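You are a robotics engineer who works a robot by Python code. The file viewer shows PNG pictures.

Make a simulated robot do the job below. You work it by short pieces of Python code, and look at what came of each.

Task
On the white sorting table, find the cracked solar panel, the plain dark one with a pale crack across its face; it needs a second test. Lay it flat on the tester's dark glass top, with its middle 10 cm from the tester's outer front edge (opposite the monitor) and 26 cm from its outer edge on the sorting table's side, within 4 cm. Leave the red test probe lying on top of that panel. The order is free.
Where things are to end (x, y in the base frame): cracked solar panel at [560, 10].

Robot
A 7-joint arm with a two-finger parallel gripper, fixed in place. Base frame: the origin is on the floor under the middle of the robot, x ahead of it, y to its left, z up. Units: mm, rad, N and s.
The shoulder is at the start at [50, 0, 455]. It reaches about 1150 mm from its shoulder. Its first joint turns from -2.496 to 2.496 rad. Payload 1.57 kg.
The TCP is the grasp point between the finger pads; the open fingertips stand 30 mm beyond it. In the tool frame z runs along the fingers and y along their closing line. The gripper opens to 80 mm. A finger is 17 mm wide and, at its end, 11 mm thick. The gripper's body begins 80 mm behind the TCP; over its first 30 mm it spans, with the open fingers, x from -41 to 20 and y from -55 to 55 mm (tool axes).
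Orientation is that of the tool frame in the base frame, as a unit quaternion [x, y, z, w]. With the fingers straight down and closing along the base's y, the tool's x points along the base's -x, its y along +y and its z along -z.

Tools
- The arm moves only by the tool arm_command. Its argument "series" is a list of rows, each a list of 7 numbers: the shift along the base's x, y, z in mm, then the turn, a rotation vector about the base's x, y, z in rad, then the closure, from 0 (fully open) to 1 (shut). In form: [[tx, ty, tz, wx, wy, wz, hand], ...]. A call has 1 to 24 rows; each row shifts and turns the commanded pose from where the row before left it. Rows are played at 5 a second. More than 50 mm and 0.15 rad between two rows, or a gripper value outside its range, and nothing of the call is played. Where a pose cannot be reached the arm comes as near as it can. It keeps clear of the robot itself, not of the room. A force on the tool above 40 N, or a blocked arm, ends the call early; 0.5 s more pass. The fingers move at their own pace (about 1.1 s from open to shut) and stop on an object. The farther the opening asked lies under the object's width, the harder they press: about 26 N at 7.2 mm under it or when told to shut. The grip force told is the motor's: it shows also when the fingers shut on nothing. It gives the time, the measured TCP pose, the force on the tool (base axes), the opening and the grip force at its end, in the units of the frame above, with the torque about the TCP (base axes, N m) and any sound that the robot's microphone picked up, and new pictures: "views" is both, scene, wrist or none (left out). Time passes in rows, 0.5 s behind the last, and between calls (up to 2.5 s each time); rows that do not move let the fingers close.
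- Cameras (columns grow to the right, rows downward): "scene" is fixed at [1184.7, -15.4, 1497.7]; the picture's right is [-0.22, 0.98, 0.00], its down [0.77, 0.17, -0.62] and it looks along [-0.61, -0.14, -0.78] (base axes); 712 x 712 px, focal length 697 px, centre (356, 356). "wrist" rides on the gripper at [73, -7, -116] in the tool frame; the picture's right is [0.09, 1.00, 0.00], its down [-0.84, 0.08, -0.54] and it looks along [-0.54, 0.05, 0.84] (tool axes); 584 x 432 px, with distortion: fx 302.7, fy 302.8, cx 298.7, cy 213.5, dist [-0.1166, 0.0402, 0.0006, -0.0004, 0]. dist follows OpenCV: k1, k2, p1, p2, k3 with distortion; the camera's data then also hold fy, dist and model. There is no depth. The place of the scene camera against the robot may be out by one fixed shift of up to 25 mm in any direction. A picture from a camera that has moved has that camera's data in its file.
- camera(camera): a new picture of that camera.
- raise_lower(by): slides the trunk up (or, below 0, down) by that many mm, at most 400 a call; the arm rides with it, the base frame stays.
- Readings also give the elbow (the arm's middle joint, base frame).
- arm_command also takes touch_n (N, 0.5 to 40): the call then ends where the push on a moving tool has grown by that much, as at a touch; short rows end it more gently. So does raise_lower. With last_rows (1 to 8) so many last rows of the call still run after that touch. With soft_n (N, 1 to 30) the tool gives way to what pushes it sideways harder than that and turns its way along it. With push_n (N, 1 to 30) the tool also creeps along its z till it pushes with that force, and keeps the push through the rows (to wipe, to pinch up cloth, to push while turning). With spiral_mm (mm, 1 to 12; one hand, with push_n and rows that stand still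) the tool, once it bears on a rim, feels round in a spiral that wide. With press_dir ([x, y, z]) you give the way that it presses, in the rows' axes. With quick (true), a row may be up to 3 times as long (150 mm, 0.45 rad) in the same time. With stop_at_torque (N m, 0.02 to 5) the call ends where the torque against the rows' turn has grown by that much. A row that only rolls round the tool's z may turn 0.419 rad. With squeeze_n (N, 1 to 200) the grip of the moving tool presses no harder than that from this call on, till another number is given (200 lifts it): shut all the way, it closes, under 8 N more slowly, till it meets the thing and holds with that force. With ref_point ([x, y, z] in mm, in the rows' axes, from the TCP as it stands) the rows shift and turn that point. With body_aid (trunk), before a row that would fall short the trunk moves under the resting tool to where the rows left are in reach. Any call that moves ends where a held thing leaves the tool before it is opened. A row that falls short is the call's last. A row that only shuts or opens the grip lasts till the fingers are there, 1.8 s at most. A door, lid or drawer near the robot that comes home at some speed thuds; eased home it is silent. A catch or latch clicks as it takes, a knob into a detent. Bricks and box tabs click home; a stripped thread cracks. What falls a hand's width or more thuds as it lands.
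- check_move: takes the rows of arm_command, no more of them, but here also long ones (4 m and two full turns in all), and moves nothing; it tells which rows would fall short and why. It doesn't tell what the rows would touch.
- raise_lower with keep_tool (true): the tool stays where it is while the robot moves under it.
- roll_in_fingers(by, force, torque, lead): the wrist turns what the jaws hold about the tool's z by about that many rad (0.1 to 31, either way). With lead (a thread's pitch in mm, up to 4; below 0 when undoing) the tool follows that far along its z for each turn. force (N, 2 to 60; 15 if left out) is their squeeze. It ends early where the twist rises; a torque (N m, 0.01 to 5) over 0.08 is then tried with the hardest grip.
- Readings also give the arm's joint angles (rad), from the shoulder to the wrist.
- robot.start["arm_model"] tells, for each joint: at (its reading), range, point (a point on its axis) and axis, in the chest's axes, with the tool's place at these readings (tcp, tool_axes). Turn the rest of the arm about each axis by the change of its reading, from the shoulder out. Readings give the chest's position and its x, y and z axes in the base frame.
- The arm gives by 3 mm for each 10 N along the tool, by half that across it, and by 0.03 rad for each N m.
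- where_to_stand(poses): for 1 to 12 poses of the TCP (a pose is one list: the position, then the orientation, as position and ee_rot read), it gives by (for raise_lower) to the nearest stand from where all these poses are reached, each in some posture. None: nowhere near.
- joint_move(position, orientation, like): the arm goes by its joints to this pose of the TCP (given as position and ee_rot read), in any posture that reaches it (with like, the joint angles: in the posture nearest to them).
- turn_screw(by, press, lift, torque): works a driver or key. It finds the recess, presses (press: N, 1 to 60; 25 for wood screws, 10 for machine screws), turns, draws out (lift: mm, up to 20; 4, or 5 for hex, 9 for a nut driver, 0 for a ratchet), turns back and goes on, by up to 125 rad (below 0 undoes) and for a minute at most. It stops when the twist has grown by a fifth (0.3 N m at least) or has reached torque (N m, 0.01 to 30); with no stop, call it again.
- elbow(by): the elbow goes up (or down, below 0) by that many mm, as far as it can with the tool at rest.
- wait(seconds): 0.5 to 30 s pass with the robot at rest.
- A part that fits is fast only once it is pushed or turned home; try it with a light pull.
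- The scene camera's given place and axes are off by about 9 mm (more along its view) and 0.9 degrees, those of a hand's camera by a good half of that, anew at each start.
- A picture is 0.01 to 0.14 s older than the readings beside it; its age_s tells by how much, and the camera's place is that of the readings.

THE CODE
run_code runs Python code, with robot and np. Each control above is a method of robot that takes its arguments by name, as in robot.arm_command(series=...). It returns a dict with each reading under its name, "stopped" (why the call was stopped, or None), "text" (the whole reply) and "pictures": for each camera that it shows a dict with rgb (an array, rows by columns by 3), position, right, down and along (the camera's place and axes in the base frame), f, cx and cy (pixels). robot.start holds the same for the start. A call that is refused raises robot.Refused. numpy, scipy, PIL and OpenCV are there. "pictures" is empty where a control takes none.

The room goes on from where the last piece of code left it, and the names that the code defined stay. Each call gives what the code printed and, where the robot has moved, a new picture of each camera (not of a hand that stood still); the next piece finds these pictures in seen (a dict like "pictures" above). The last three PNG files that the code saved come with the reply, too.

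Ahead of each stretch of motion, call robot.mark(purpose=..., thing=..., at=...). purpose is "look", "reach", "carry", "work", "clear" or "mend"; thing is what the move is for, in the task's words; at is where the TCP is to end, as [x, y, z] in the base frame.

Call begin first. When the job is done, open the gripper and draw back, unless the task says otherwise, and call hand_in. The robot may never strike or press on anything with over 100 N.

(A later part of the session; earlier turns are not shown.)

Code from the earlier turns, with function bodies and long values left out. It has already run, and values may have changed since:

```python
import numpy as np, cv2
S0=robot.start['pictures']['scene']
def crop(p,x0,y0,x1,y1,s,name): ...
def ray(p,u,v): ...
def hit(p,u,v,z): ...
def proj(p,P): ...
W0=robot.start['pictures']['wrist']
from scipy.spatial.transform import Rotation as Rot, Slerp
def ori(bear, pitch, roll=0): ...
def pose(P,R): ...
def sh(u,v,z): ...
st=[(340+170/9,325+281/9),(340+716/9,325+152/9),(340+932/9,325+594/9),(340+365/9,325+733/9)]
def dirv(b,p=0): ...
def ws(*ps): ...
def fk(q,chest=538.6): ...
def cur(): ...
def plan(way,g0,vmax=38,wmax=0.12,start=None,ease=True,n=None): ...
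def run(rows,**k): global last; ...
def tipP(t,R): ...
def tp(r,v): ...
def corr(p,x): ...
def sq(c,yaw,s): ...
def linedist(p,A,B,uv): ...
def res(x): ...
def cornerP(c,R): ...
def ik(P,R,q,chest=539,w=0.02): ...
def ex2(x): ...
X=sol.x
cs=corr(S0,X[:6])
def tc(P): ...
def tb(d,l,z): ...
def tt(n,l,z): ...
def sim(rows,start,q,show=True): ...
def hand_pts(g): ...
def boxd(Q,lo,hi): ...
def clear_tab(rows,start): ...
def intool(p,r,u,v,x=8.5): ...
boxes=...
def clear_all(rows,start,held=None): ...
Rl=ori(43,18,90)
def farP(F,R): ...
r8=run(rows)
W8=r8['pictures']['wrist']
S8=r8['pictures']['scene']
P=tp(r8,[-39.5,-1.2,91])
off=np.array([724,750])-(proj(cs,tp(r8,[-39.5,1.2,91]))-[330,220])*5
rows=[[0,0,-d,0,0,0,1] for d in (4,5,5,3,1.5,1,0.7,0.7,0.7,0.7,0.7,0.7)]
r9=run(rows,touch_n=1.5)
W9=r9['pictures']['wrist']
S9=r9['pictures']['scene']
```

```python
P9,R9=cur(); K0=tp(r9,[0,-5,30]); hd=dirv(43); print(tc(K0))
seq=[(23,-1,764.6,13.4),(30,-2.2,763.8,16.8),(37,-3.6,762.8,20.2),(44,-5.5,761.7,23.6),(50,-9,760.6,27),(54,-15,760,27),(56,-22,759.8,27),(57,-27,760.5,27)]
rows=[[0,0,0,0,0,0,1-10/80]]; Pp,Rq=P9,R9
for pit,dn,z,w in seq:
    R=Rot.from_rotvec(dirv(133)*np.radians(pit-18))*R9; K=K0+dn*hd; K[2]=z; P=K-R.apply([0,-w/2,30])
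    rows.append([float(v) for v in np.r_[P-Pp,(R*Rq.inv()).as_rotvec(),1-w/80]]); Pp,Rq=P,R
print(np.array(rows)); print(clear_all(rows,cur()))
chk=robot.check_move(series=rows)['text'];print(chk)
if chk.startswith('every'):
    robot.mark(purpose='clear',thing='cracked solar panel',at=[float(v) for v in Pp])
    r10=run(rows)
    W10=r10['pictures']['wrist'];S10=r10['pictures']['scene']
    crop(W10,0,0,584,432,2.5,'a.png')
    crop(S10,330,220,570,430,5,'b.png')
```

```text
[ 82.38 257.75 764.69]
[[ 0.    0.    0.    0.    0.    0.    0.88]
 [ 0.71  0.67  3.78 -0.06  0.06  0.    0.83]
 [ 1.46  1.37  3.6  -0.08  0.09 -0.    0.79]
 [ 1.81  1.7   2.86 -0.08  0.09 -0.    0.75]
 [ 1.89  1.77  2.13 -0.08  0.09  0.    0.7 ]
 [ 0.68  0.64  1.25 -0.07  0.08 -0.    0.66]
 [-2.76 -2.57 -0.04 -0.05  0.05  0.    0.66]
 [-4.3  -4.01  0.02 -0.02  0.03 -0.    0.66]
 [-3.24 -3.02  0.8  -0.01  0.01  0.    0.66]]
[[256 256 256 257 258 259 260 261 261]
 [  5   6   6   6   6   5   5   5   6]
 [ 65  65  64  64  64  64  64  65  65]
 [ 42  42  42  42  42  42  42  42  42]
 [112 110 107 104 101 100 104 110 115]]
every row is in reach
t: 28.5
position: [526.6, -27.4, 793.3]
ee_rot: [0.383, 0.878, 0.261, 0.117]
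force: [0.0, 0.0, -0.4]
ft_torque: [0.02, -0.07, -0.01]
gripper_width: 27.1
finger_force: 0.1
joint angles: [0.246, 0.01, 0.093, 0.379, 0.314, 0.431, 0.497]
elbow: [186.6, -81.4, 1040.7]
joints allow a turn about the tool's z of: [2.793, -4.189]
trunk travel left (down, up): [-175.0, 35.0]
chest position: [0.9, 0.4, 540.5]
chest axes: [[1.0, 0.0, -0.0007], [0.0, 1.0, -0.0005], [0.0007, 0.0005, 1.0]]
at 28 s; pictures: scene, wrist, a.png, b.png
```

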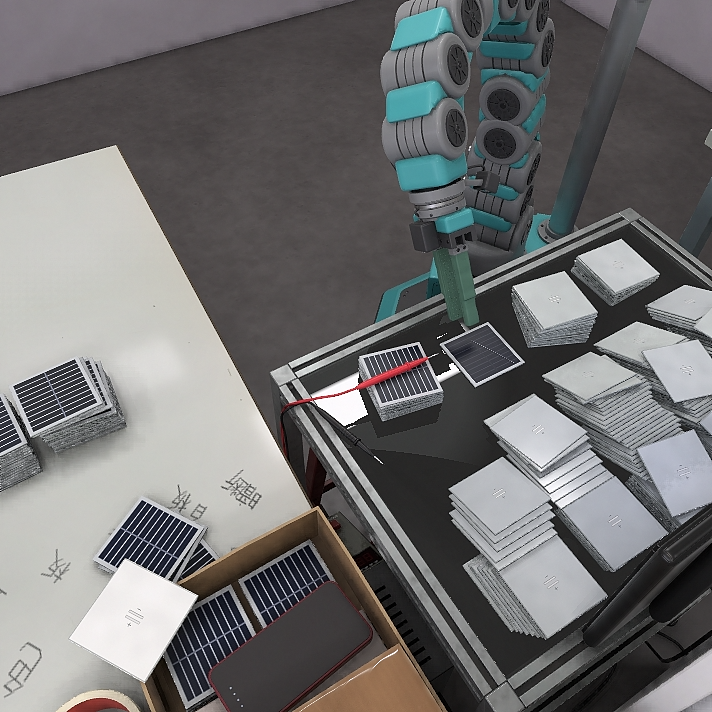

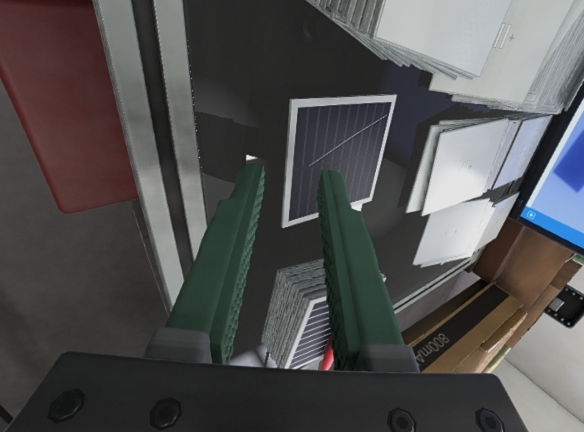

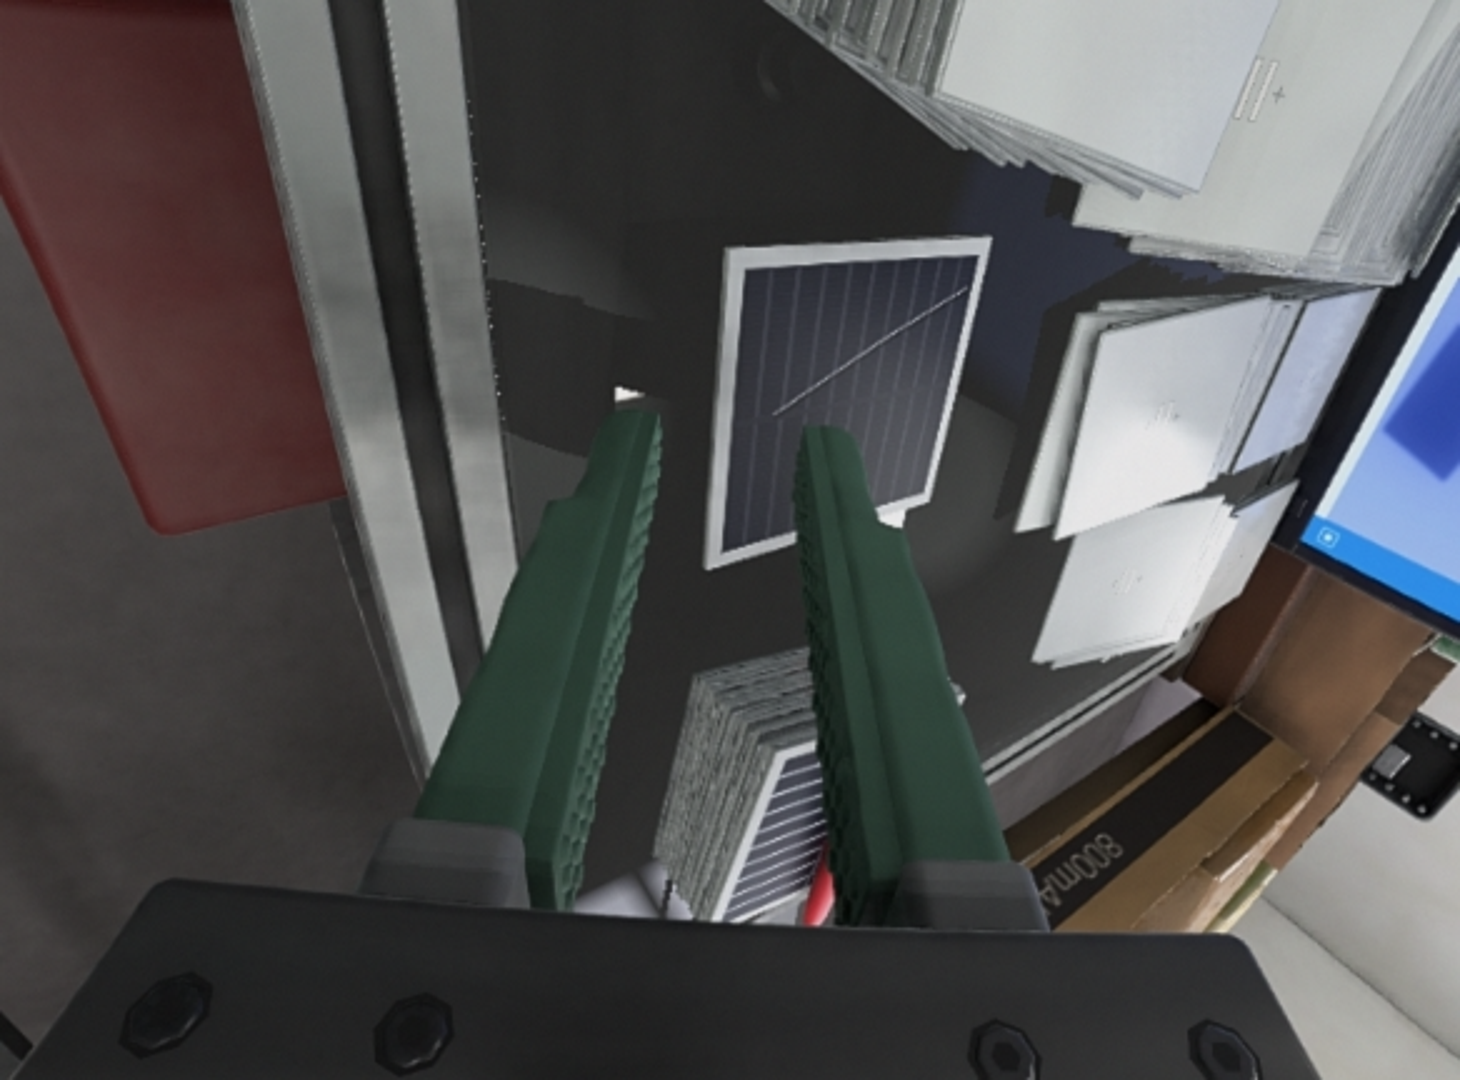

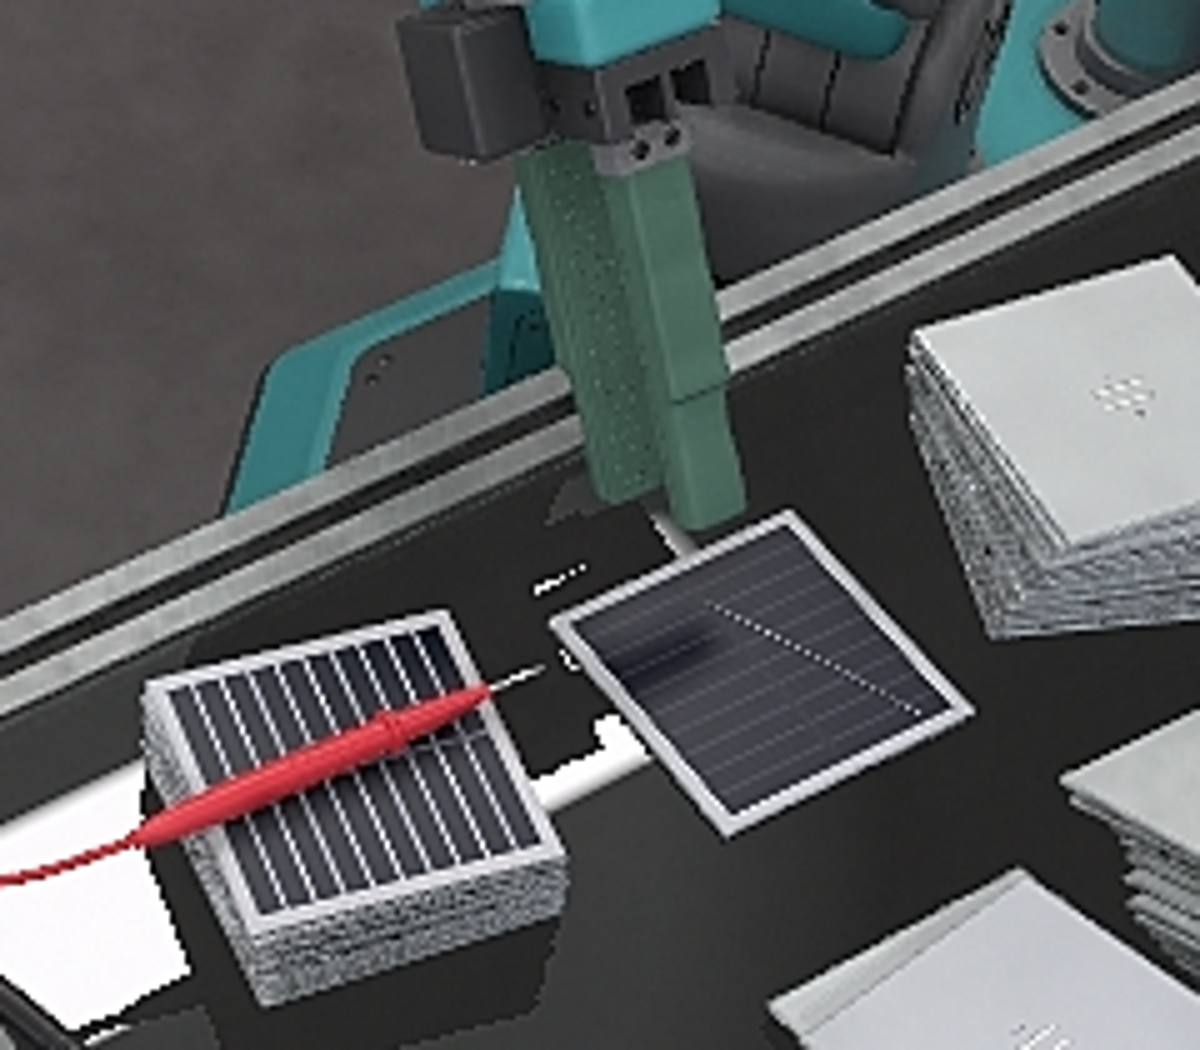

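```python
w10=corr(W10,X[6:12])
cw=[hit(w10,u/2.5,v/2.5,752.1) for u,v in [(707,570),(726,248),(992,237),(930,501)]]
cs_=[hit(cs,330+u/5,220+v/5,752.1) for u,v in [(548,622),(791,509),(974,710),(728,834)]]
print([tc(q).round(1) for q in cw],np.mean(cw,0)); print([tc(q).round(1) for q in cs_],np.mean(cs_,0))
# local correction of the scene picture from the panel's corners
offs=np.mean([np.array([330+u/5,220+v/5])-proj(cs,q) for (u,v),q in zip([(548,622),(791,509),(974,710),(728,834)],cw)],0); print(offs)
def tri(obs):
    A=np.zeros((3,3));b=np.zeros(3)
    for p,u,v in obs:
        o,d=ray(p,u,v);M=np.eye(3)-np.outer(d,d);A+=M;b+=M@o
    P=np.linalg.solve(A,b); return P,[np.round(proj(p,P)-(u,v),1) for p,u,v in obs]
P,e=tri([(cs,st[1][0]-offs[0],st[1][1]-offs[1]),(w10,775/2.5,749/2.5)]); print('stack top corner',tc(P),e)
for z in (784,788):
    print([tc(hit(cs,340+u/9-offs[0],325+v/9-offs[1],z)).round(1) for u,v in [(890,256),(792,297),(612,375),(400,468),(155,570)]])
crop(S0,260,380,400,520,7,'a.png')
```

```text
[array([ 74.7, 212.9, 752.1]), array([ 75.6, 292.4, 752.1]), array([155.8, 290.6, 752.1]), array([154.3, 211.5, 752.1])] [575.64  13.16 752.1 ]
[array([ 74.9, 211.8, 752.1]), array([ 76.6, 291.9, 752.1]), array([155.6, 289.5, 752.1]), array([154.2, 210.2, 752.1])] [576.52  12.57 752.1 ]
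[-0.54  0.42]
stack top corner [ 77.73 175.09 783.83] [array([0.1, 0.1]), array([-0.2,  0.2])]
[array([105.4, 184.9, 784. ]), array([104.3, 169.1, 784. ]), array([102.8, 140.1, 784. ]), array([101.1, 106.6, 784. ]), array([ 98.5,  69.4, 784. ])]
[array([107.8, 182.7, 788. ]), array([106.7, 166.9, 788. ]), array([105.1, 138.1, 788. ]), array([103.5, 104.8, 788. ]), array([100.9,  67.8, 788. ])]
at 28 s; pictures: a.png
```

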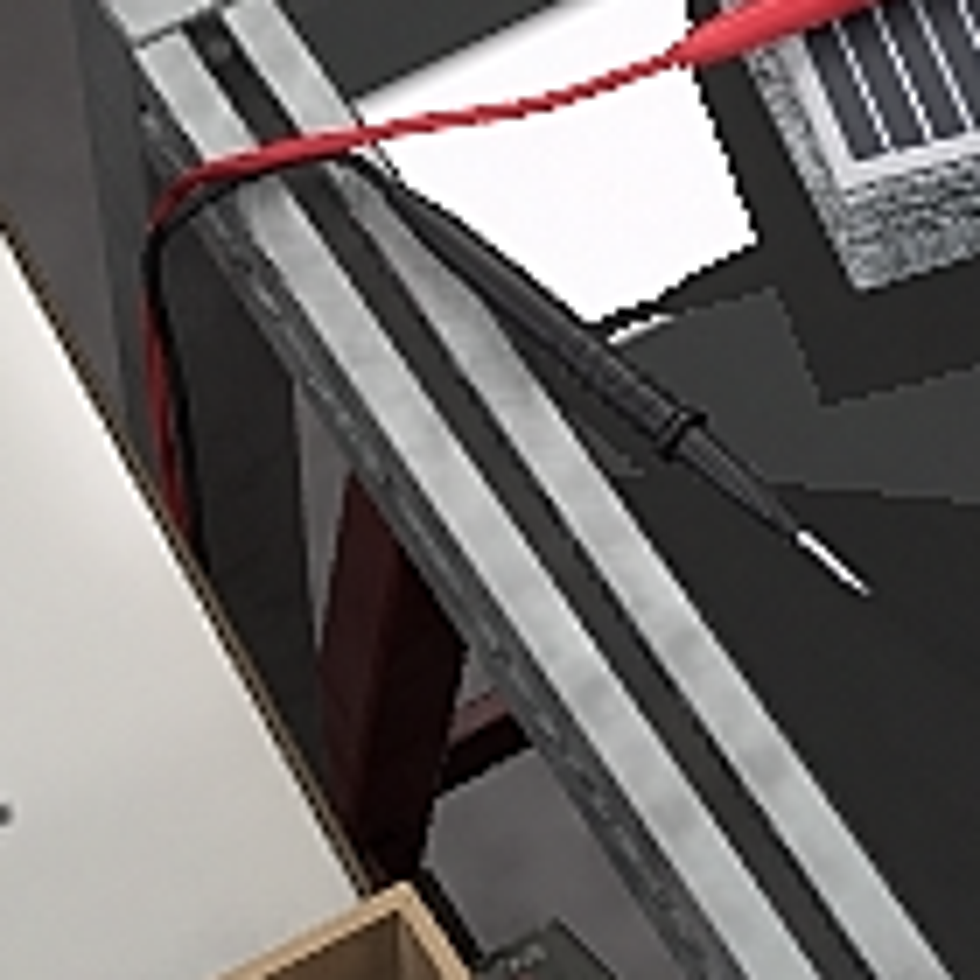

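```python
Rpr=ori(-48.5,66,0); g=1-27/80
G=tt(104.4,112,783.8)
P10,R10=cur()
Rm=Slerp([0,1],Rot.concatenate([R10,Rpr]))
way=[(tipP(tt(72,245,805),Rm(0.25)),Rm(0.25),g),(tipP(tt(95,180,828),Rm(0.75)),Rm(0.75),g),(tipP(G+[0,0,5]-28*dirv(-48.5,66),Rpr),Rpr,g)]
rows=plan(way,g,vmax=30,wmax=0.12)
print(clear_all(rows,cur()))
d=28*dirv(-48.5,66)
chk=robot.check_move(series=rows+[[*map(float,d),0,0,0,g],[0,0,25,0,0,0,g]])['text'];print(chk)
if chk.startswith('every'):
    robot.mark(purpose='reach',thing='red test probe',at=[float(v) for v in tipP(G+[0,0,5],Rpr)])
    r11=run(rows)
    print(tc(tp(r11,[0,0,30])),np.degrees((Rot.from_quat(r11['ee_rot'])*Rpr.inv()).as_rotvec()))
    W11=r11['pictures']['wrist'];S11=r11['pictures']['scene']
    crop(W11,130,0,460,330,4,'a.png')
    crop(S11,270,260,540,440,5,'b.png')
```

```text
rows 9 max step 24.7 0.106
[[264 271 273 258 238 218 194 174 163]
 [ 16  35  50  61  69  72  70  64  61]
 [ 62  57  48  37  31  29  27  21  18]
 [ 44  49  60  78 101 117 113 108 107]
 [112 110 104  97  88  80  72  65  63]]
every row is in reach
t: 31.4
position: [652.2, -76.3, 840.2]
ee_rot: [0.401, 0.892, -0.089, 0.186]
force: [0.7, 0.8, 0.3]
ft_torque: [-0.01, -0.01, 0.01]
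gripper_width: 27.1
finger_force: 0.0
joint angles: [0.414, 0.178, -0.211, 0.089, 0.094, 0.63, 0.759]
elbow: [352.0, 9.5, 1005.1]
joints allow a turn about the tool's z of: [2.094, -3.84]
trunk travel left (down, up): [-175.0, 35.0]
chest position: [0.7, -0.2, 539.5]
chest axes: [[1.0, 0.0, -0.002], [0.0, 1.0, -0.0008], [0.002, 0.0008, 1.0]]
[104.97 122.42 812.75] [-0.22  0.54 -0.03]
at 31 s; pictures: scene, wrist, a.png, b.png
```

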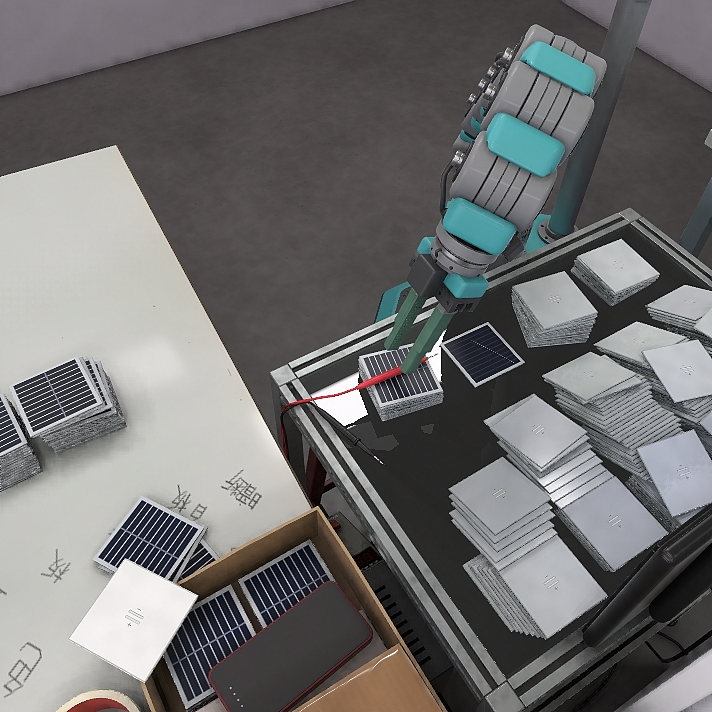

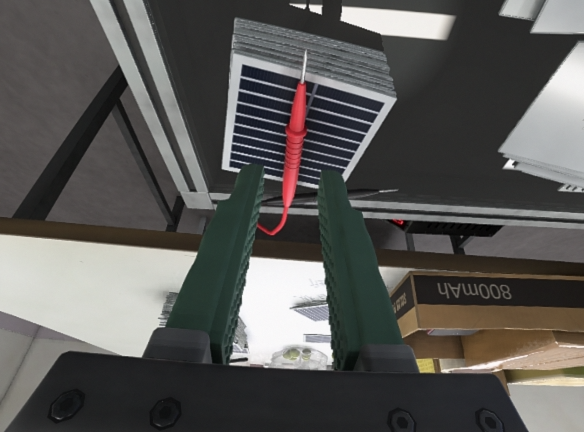

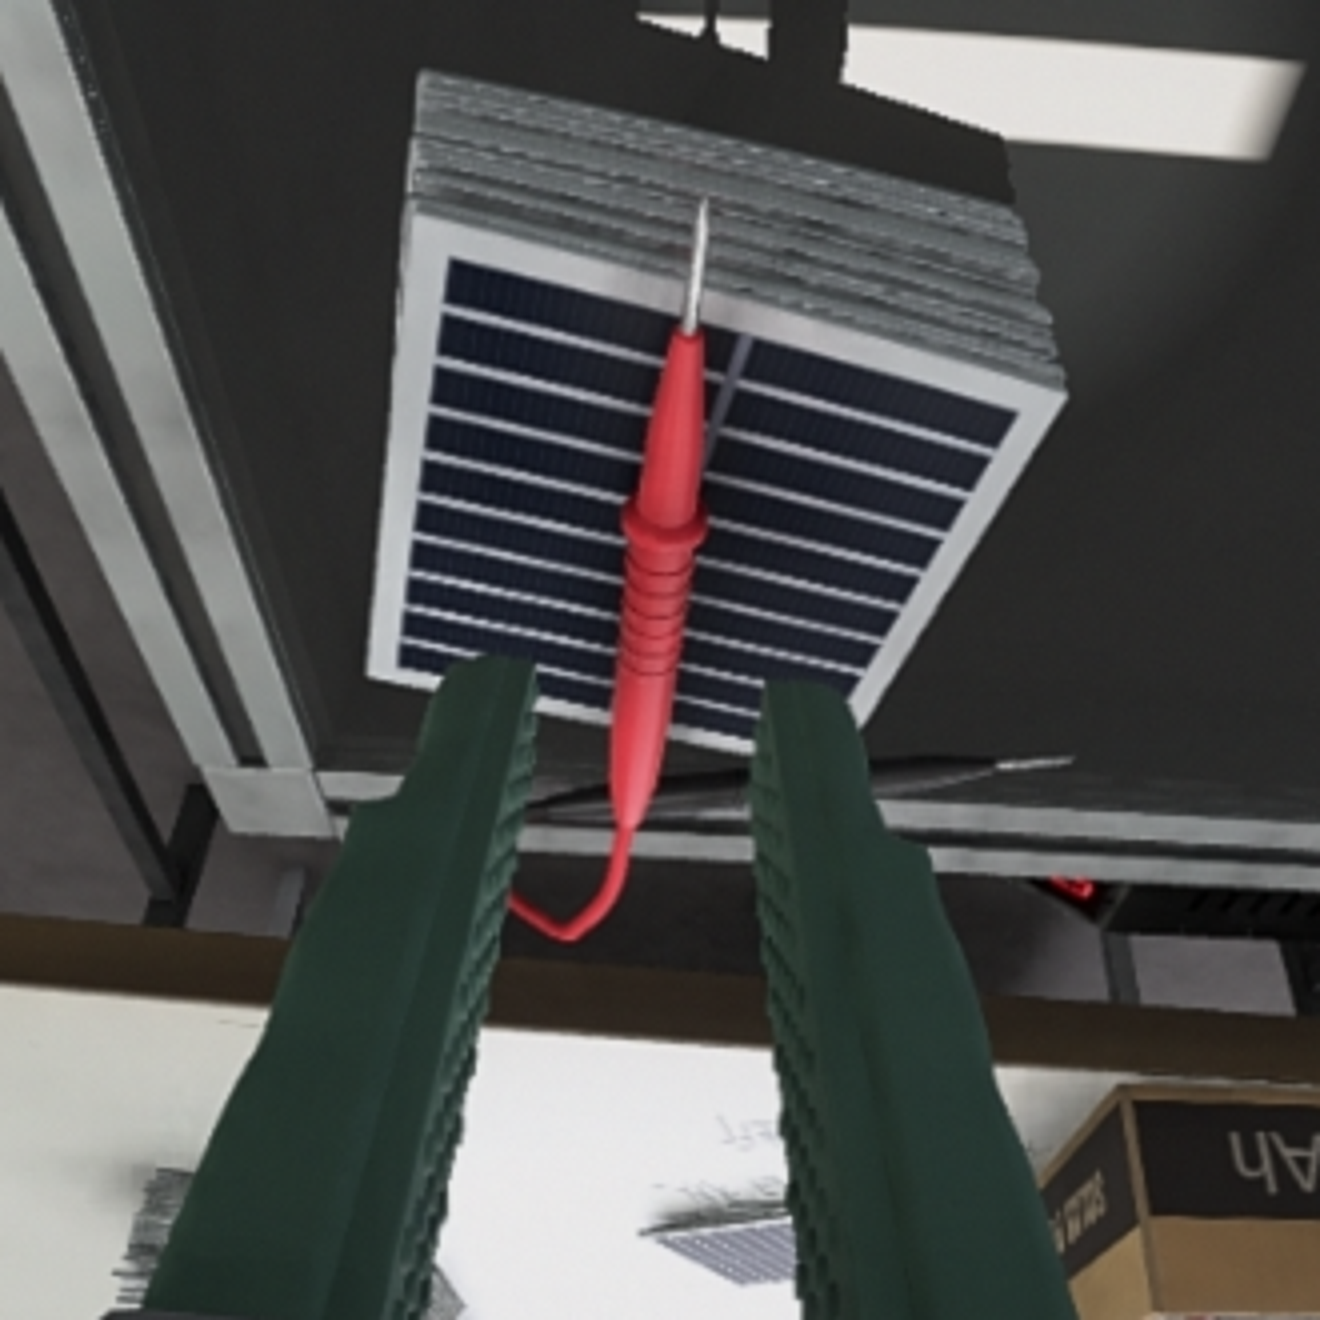

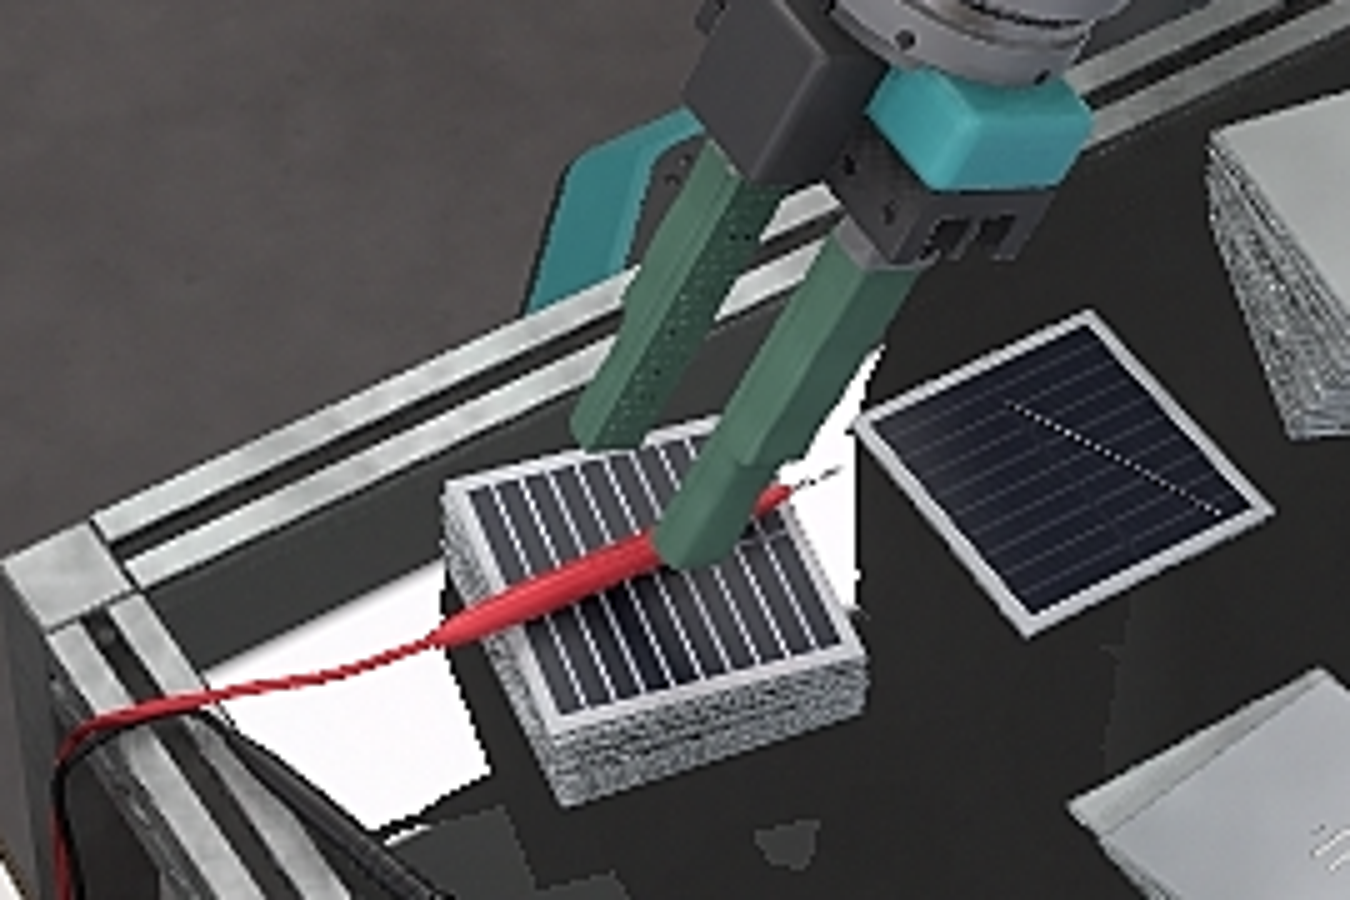

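```python
w11=corr(W11,X[6:12])
def sw(s,w): 
    P,e=tri([(cs,340+s[0]/9-offs[0],325+s[1]/9-offs[1]),(w11,130+w[0]/4,w[1]/4)]); return tc(P).round(1),e
for nm,s,w in [('c nearleft',(716,152),(413,213)),('c farleft',(932,594),(1067,397)),('c nearright',(170,281),(367,676)),('needle',(890,256),(704,198)),('nose',(792,297),(688,337)),('guard',(612,375),(665,522)),('rear',(155,570),(627,828))]:
    print(nm,*sw(s,w))
print('dia',np.linalg.norm(hit(w11,130+614/4,690/4,789)-hit(w11,130+674/4,697/4,789)),np.linalg.norm(hit(w11,130+621/4,519/4,789)-hit(w11,130+709/4,526/4,789)))
print(tc(tp(r11,[8.5,0,30])))
```

```text
c nearleft [ 77.5 174.8 784.2] [array([-0.2, -0.2]), array([ 0.6, -0.3])]
c farleft [154.9 155.7 784.2] [array([-0.2, -0.1]), array([ 0.4, -0.2])]
c nearright [ 58.1  97.  783.8] [array([0.1, 0.2]), array([-0.3,  0.2])]
needle [109.3 181.  790.9] [array([-0.1, -0.1]), array([ 0.3, -0.2])]
nose [108.3 165.1 791.2] [array([-0.2, -0.1]), array([ 0.5, -0.3])]
guard [106.2 137.  790. ] [array([-0.1, -0.1]), array([ 0.3, -0.1])]
rear [101.1  67.1 789.6] [array([-0.4, -0.4]), array([ 0.8, -0.4])]
dia 9.31111695391841 11.616680962353719
[105.42 130.18 809.32]
at 31 s; pictures: none, as the robot has not moved
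```

```python
T=tipP(tt(104.5,111.5,788.7),Rpr)
rows=plan([(T,Rpr,g)],g,vmax=6)
r12=run(rows,touch_n=3,views='none')
print(tc(tp(r12,[8.5,0,30])))
if abs(tp(r12,[8.5,0,30])[2]-785.2)<2:
    r13=run([[0,0,0,0,0,0,1.0]],squeeze_n=15)
    W13=r13['pictures']['wrist'];S13=r13['pictures']['scene']
    crop(W13,130,0,460,330,4,'a.png')
    crop(S13,270,260,540,440,5,'b.png')
```

```text
rows 7 max step 5.1 0.002
t: 33.2
position: [657.8, -83.9, 818.3]
ee_rot: [0.401, 0.892, -0.085, 0.191]
force: [-0.4, 0.4, 0.1]
ft_torque: [0.0, 0.0, -0.04]
gripper_width: 27.1
finger_force: 0.0
joint angles: [0.408, 0.168, -0.213, 0.126, 0.105, 0.586, 0.75]
elbow: [350.8, 10.3, 1002.9]
joints allow a turn about the tool's z of: [2.094, -3.665]
trunk travel left (down, up): [-175.0, 35.0]
chest position: [0.8, -0.1, 539.5]
chest axes: [[1.0, 0.0, -0.002], [0.0, 1.0, -0.0009], [0.002, 0.0009, 1.0]]
[104.35 120.65 787.45]
at 33 s; pictures: scene, wrist
```

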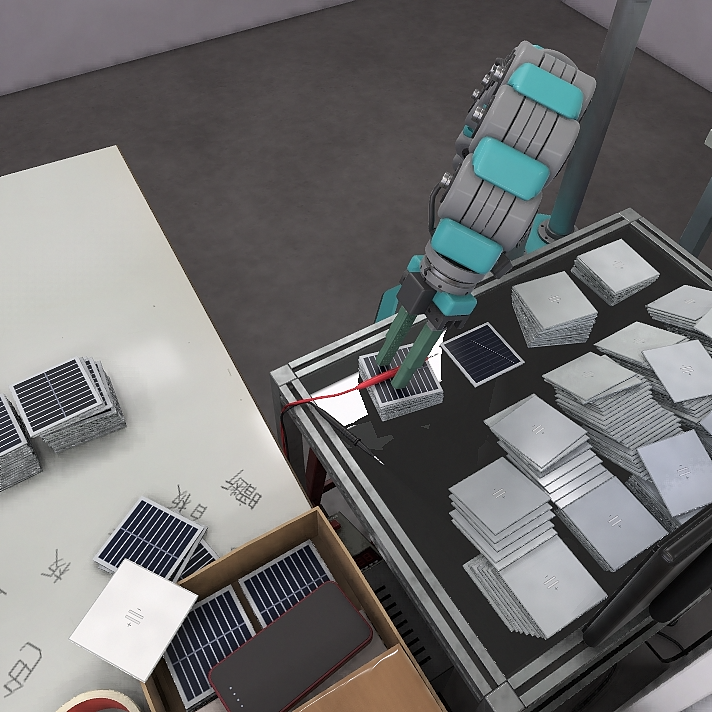

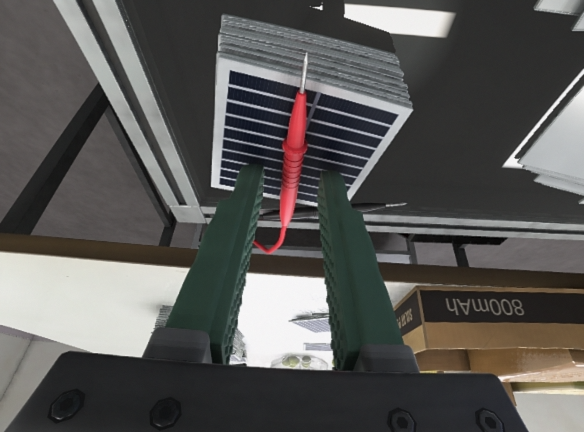

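```python
r13=run([[0,0,-2.0,0,0,0,g],[0,0,0,0,0,0,1.0]],squeeze_n=15)
print(tc(tp(r13,[8.5,0,30])))
W13=r13['pictures']['wrist'];S13=r13['pictures']['scene']
crop(W13,130,0,460,330,4,'a.png')
crop(S13,270,260,540,440,5,'b.png')
```

```text
t: 35.1
position: [658.3, -83.1, 816.4]
ee_rot: [0.402, 0.892, -0.084, 0.189]
force: [0.5, -0.4, 0.8]
ft_torque: [-0.01, 0.03, -0.01]
gripper_width: 8.3
finger_force: 17.2
joint angles: [0.407, 0.168, -0.213, 0.129, 0.106, 0.583, 0.75]
elbow: [350.8, 10.3, 1002.9]
joints allow a turn about the tool's z of: [2.094, -3.665]
trunk travel left (down, up): [-175.0, 35.0]
chest position: [0.8, -0.1, 539.5]
chest axes: [[1.0, 0.0, -0.002], [0.0, 1.0, -0.0009], [0.002, 0.0009, 1.0]]
[105.28 121.   785.53]
at 35 s; pictures: scene, wrist, a.png, b.png
```

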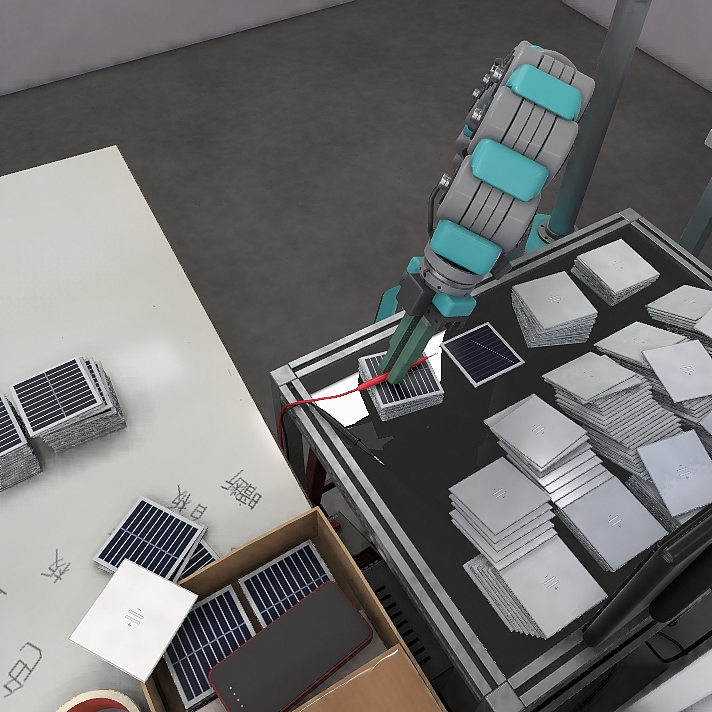

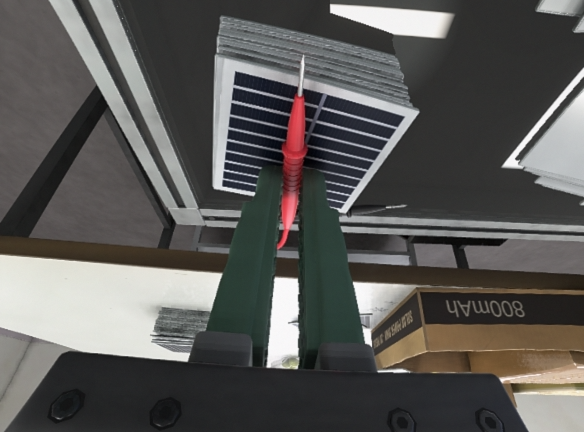

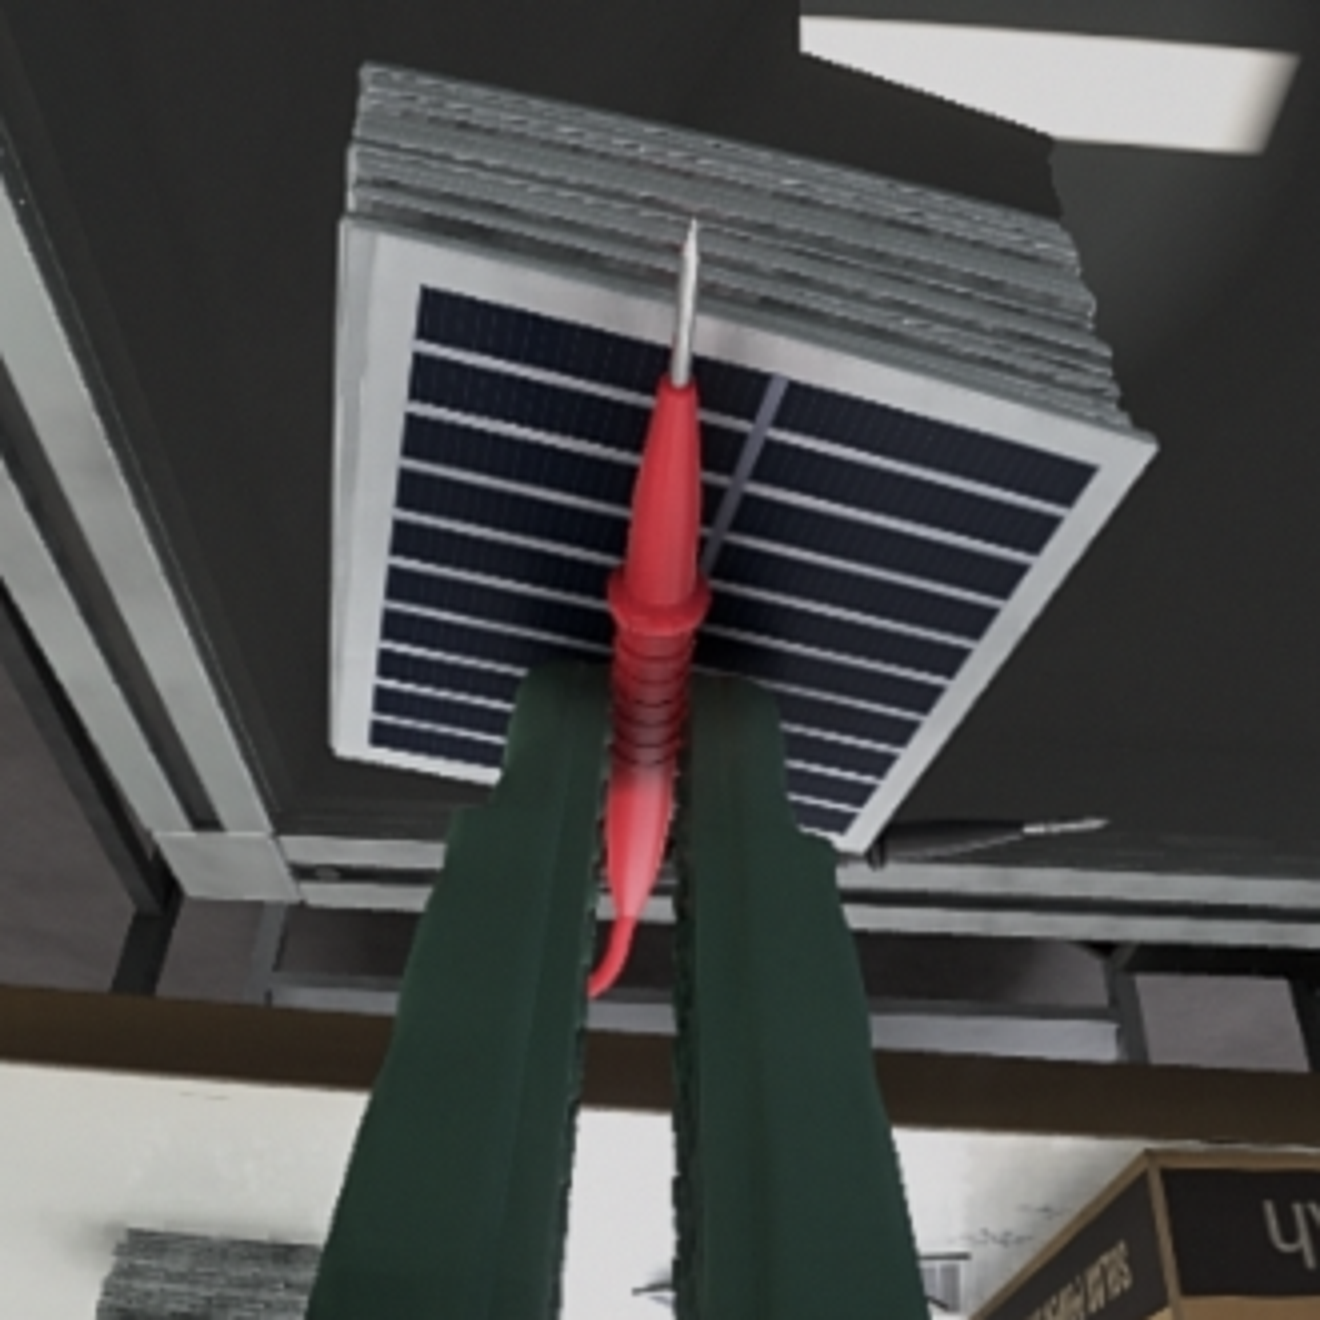

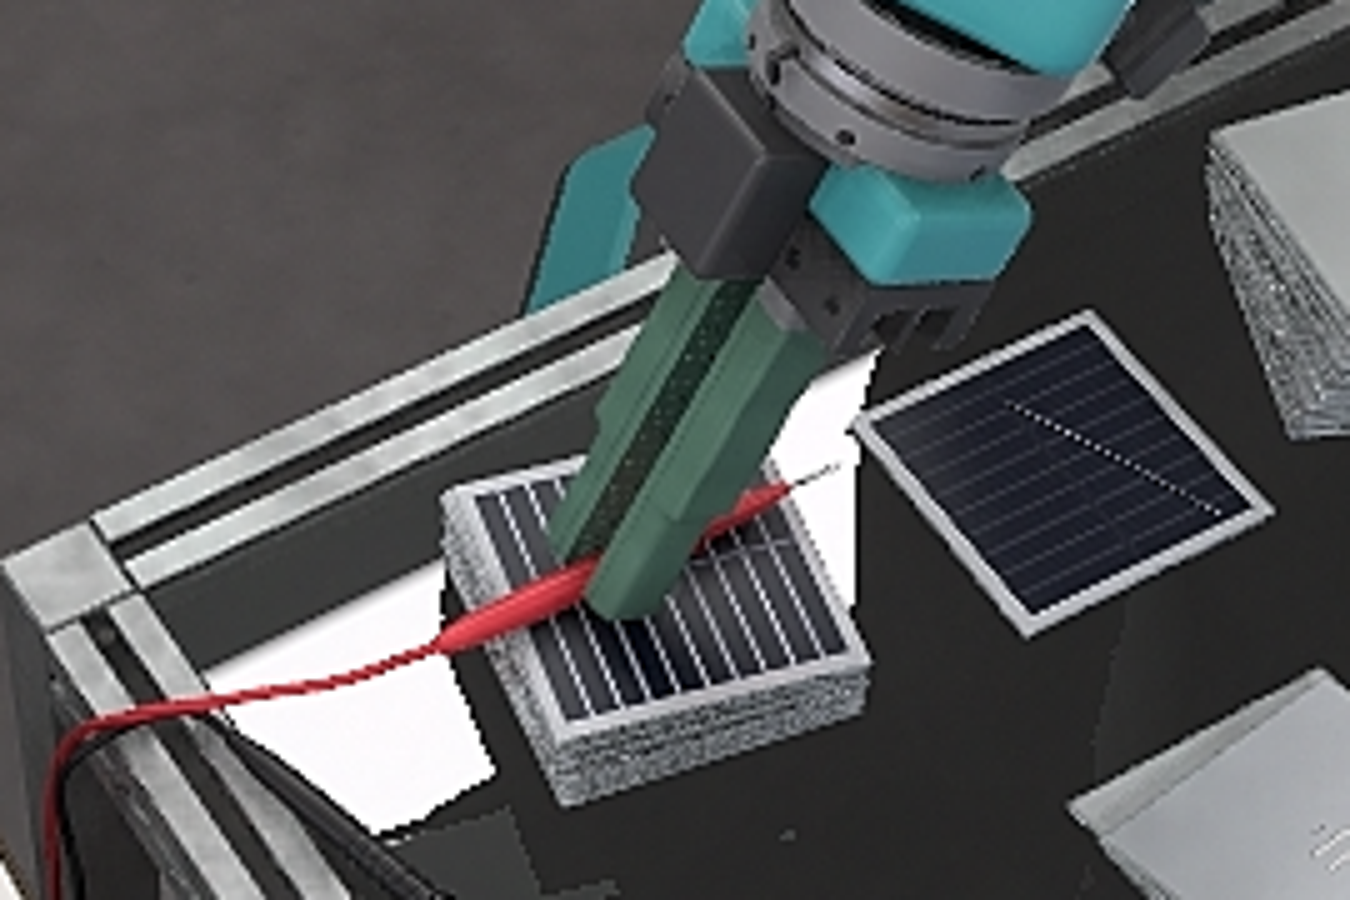

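```python
sc=np.array([(680,60),(560,98),(420,122),(300,145),(200,175),(158,225),(155,350),(180,520)])/7+[260,380]
wc=np.array([(627,828),(615,885),(590,920),(565,938),(540,922),(510,900)])/4+[130,0]
ts=np.linspace(0,len(sc)-1,300); scd=np.c_[np.interp(ts,range(len(sc)),sc[:,0]),np.interp(ts,range(len(sc)),sc[:,1])]
for w in wc:
    c=[tri([(cs,s[0]-offs[0],s[1]-offs[1]),(w11,*w)]) for s in scd]; er=np.array([np.abs(e).sum() for _,e in c])
    idx=[i for i in range(len(er)) if er[i]<4 and er[i]<=er[max(0,i-8):i+9].min()]
    print(w,[(tc(c[i][0]).round(),round(er[i],1)) for i in idx])
print('black',[tc(hit(cs,260+u/7,380+v/7,755)).round() for u,v in [(380,175),(685,432),(868,592)]])
crop(W0,150,260,280,380,8,'a.png')
crop(W9,0,270,160,400,7,'b.png')
```

```text
[286.75 207.  ] [(array([100.,  64., 788.]), np.float64(0.0)), (array([ 95., -31., 721.]), np.float64(0.3))]
[283.75 221.25] [(array([ 98.,  46., 789.]), np.float64(0.0)), (array([ 93., -30., 740.]), np.float64(0.0))]
[277.5 230. ] [(array([ 93.,  32., 788.]), np.float64(0.1)), (array([ 93.,  31., 788.]), np.float64(0.1)), (array([ 88., -28., 753.]), np.float64(0.0))]
[271.25 234.5 ] [(array([ 87.,  20., 786.]), np.float64(0.0)), (array([ 82., -25., 761.]), np.float64(0.0))]
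[265.  230.5] [(array([ 80.,  14., 779.]), np.float64(0.0)), (array([ 76., -21., 758.]), np.float64(0.1))]
[257.5 225. ] [(array([ 72.,   9., 770.]), np.float64(0.0)), (array([ 72.,   8., 770.]), np.float64(0.0)), (array([ 68., -17., 755.]), np.float64(0.0))]
black [array([ 76.,  22., 755.]), array([147.,  40., 755.]), array([189.,  50., 755.])]
at 35 s; pictures: a.png, b.png
```

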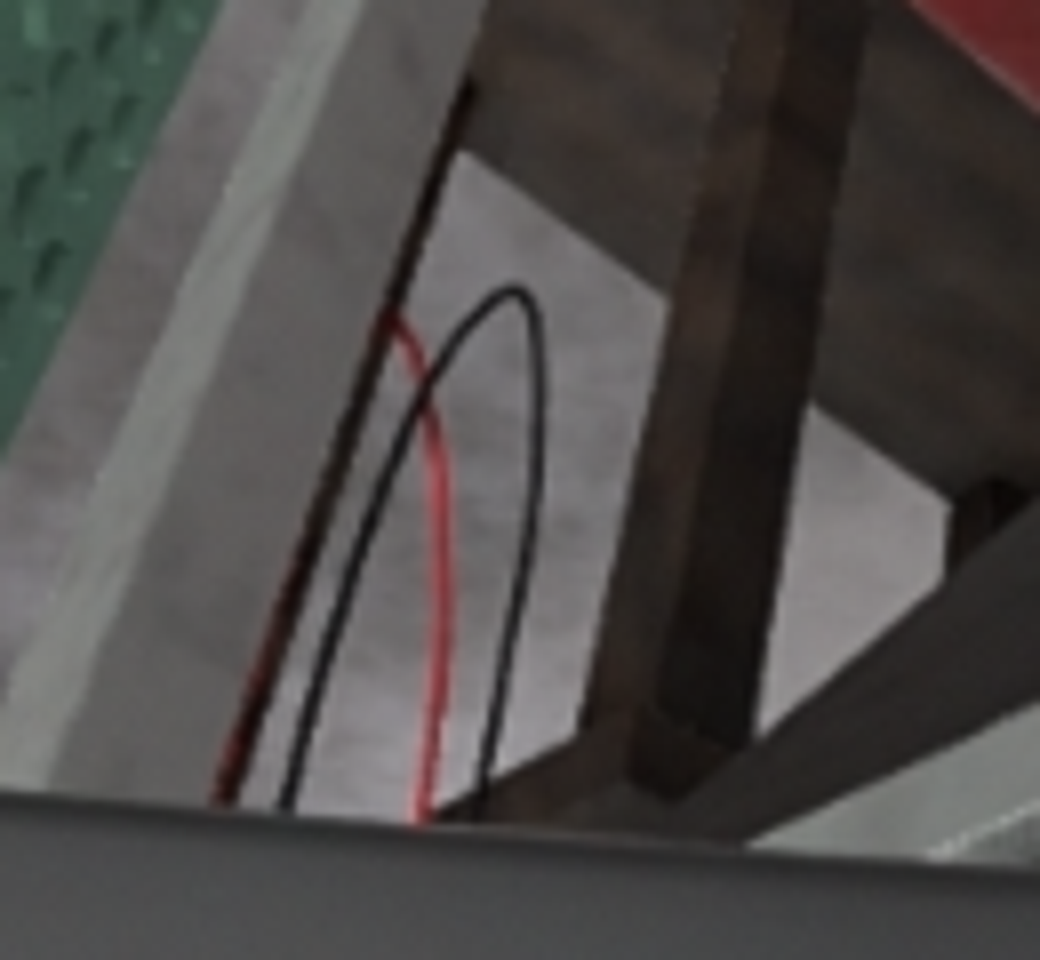

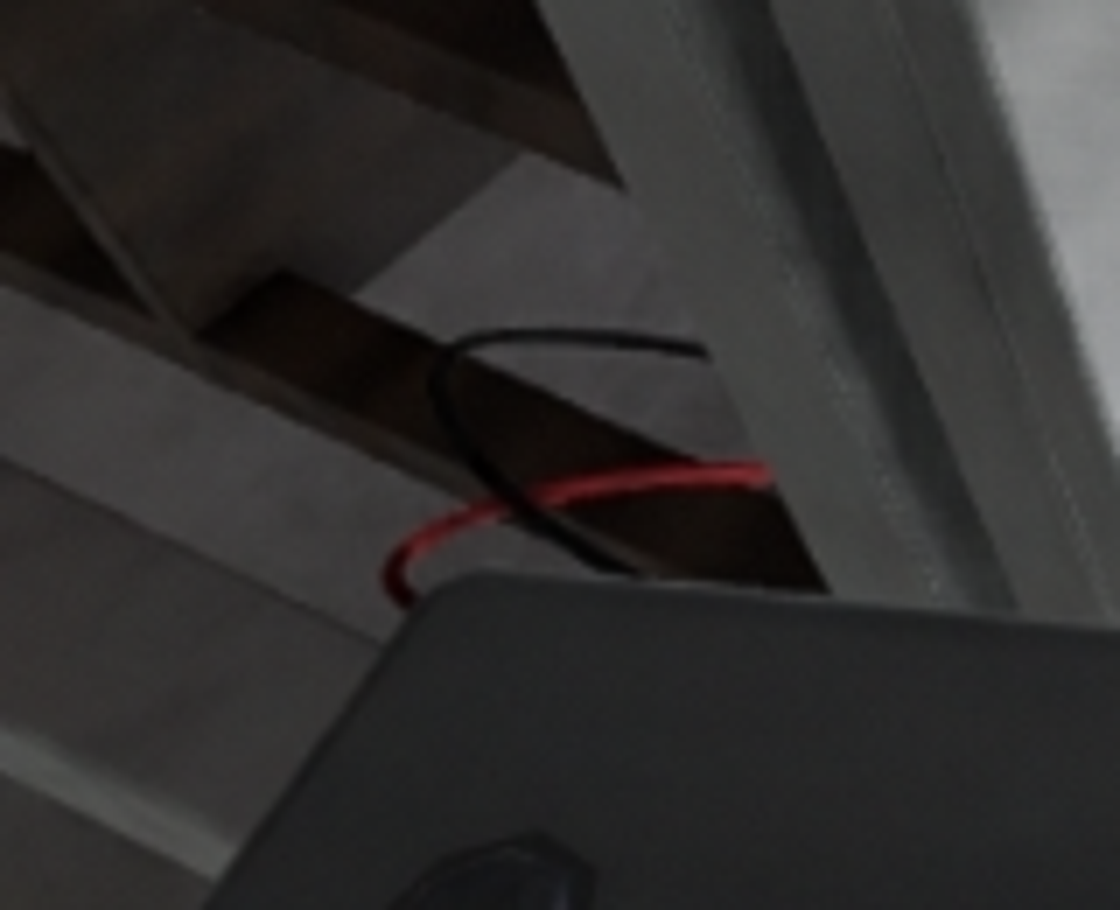

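```python
for nm,s,w in [('left top corner',(490+272/5,190+698/5),(1200,190)),('left top near',(490+112/5,190+485/5),(942,92)),('left foot',(490+190/5,190+790/5),(960,150)),('back top',(543.3,377),(1075,225)),('mid top',(534,394),(1098,332))]:
    P,e=tri([(cs,s[0]-offs[0],s[1]-offs[1]),(w10,w[0]/2.5,w[1]/2.5)]); print(nm,tc(P).round(),e)
P13,R13=cur()
prb=R13.inv().apply(np.array([tt(101.5+7*s,67+114*s,790+dz) for s in np.linspace(0,1,9) for dz in ((-5,5) if s<0.7 else (-2,2))])-P13)
def Rps(psi): return Rot.from_rotvec([0,0,-np.radians(psi-3.5)])*R13
z0=tp(r13,[0,0,30])[2]; zend=z0-784+752.2; print(z0,zend)
way=[(tipP(tt(99,120,z0+18),Rps(5)),Rps(5),1),(tipP(tt(66,168,z0+24),Rps(16)),Rps(16),1),(tipP(tt(76,220,z0+8),Rps(32)),Rps(32),1),(tipP(tt(108,245,zend+12),Rps(40)),Rps(40),1)]
rows=plan(way,1,vmax=18,wmax=0.09)
boxes['stack']=([57,78,750],[158,176,784])
print(clear_all(rows,cur(),prb))
print(robot.check_move(series=rows+[[0,0,-14,0,0,0,1]])['text'])
```

```text
left top corner [153. 311. 802.] [array([ 0.5, -0.2]), array([-1.1,  0.9])]
left top near [ 76. 324. 803.] [array([ 0.5, -0.2]), array([-1.6,  1.9])]
left foot [139. 311. 751.] [array([ 0.3, -0.1]), array([-0.4,  0.5])]
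back top [187. 293. 754.] [array([-0.1,  0. ]), array([ 0.2, -0.2])]
mid top [204. 262. 760.] [array([ 0.3, -0.1]), array([-0.4,  0.4])]
788.9665045072971 757.1665045072972
rows 13 max step 18.4 0.081
[[113 118 129 143 159 172 188 206 221 232 242 249 252]
 [ 42  52  56  58  59  59  55  50  43  36  27  19  15]
 [  8  18  22  24  25  25  21  16  12  15  25  31  34]
 [ 95 102 100  97  85  73  59  44  33  25  18  14  13]
 [ 68  78  84  90  96  97  91  77  62  48  34  25  21]]
every row is in reach
at 35 s; pictures: scene, wrist
```

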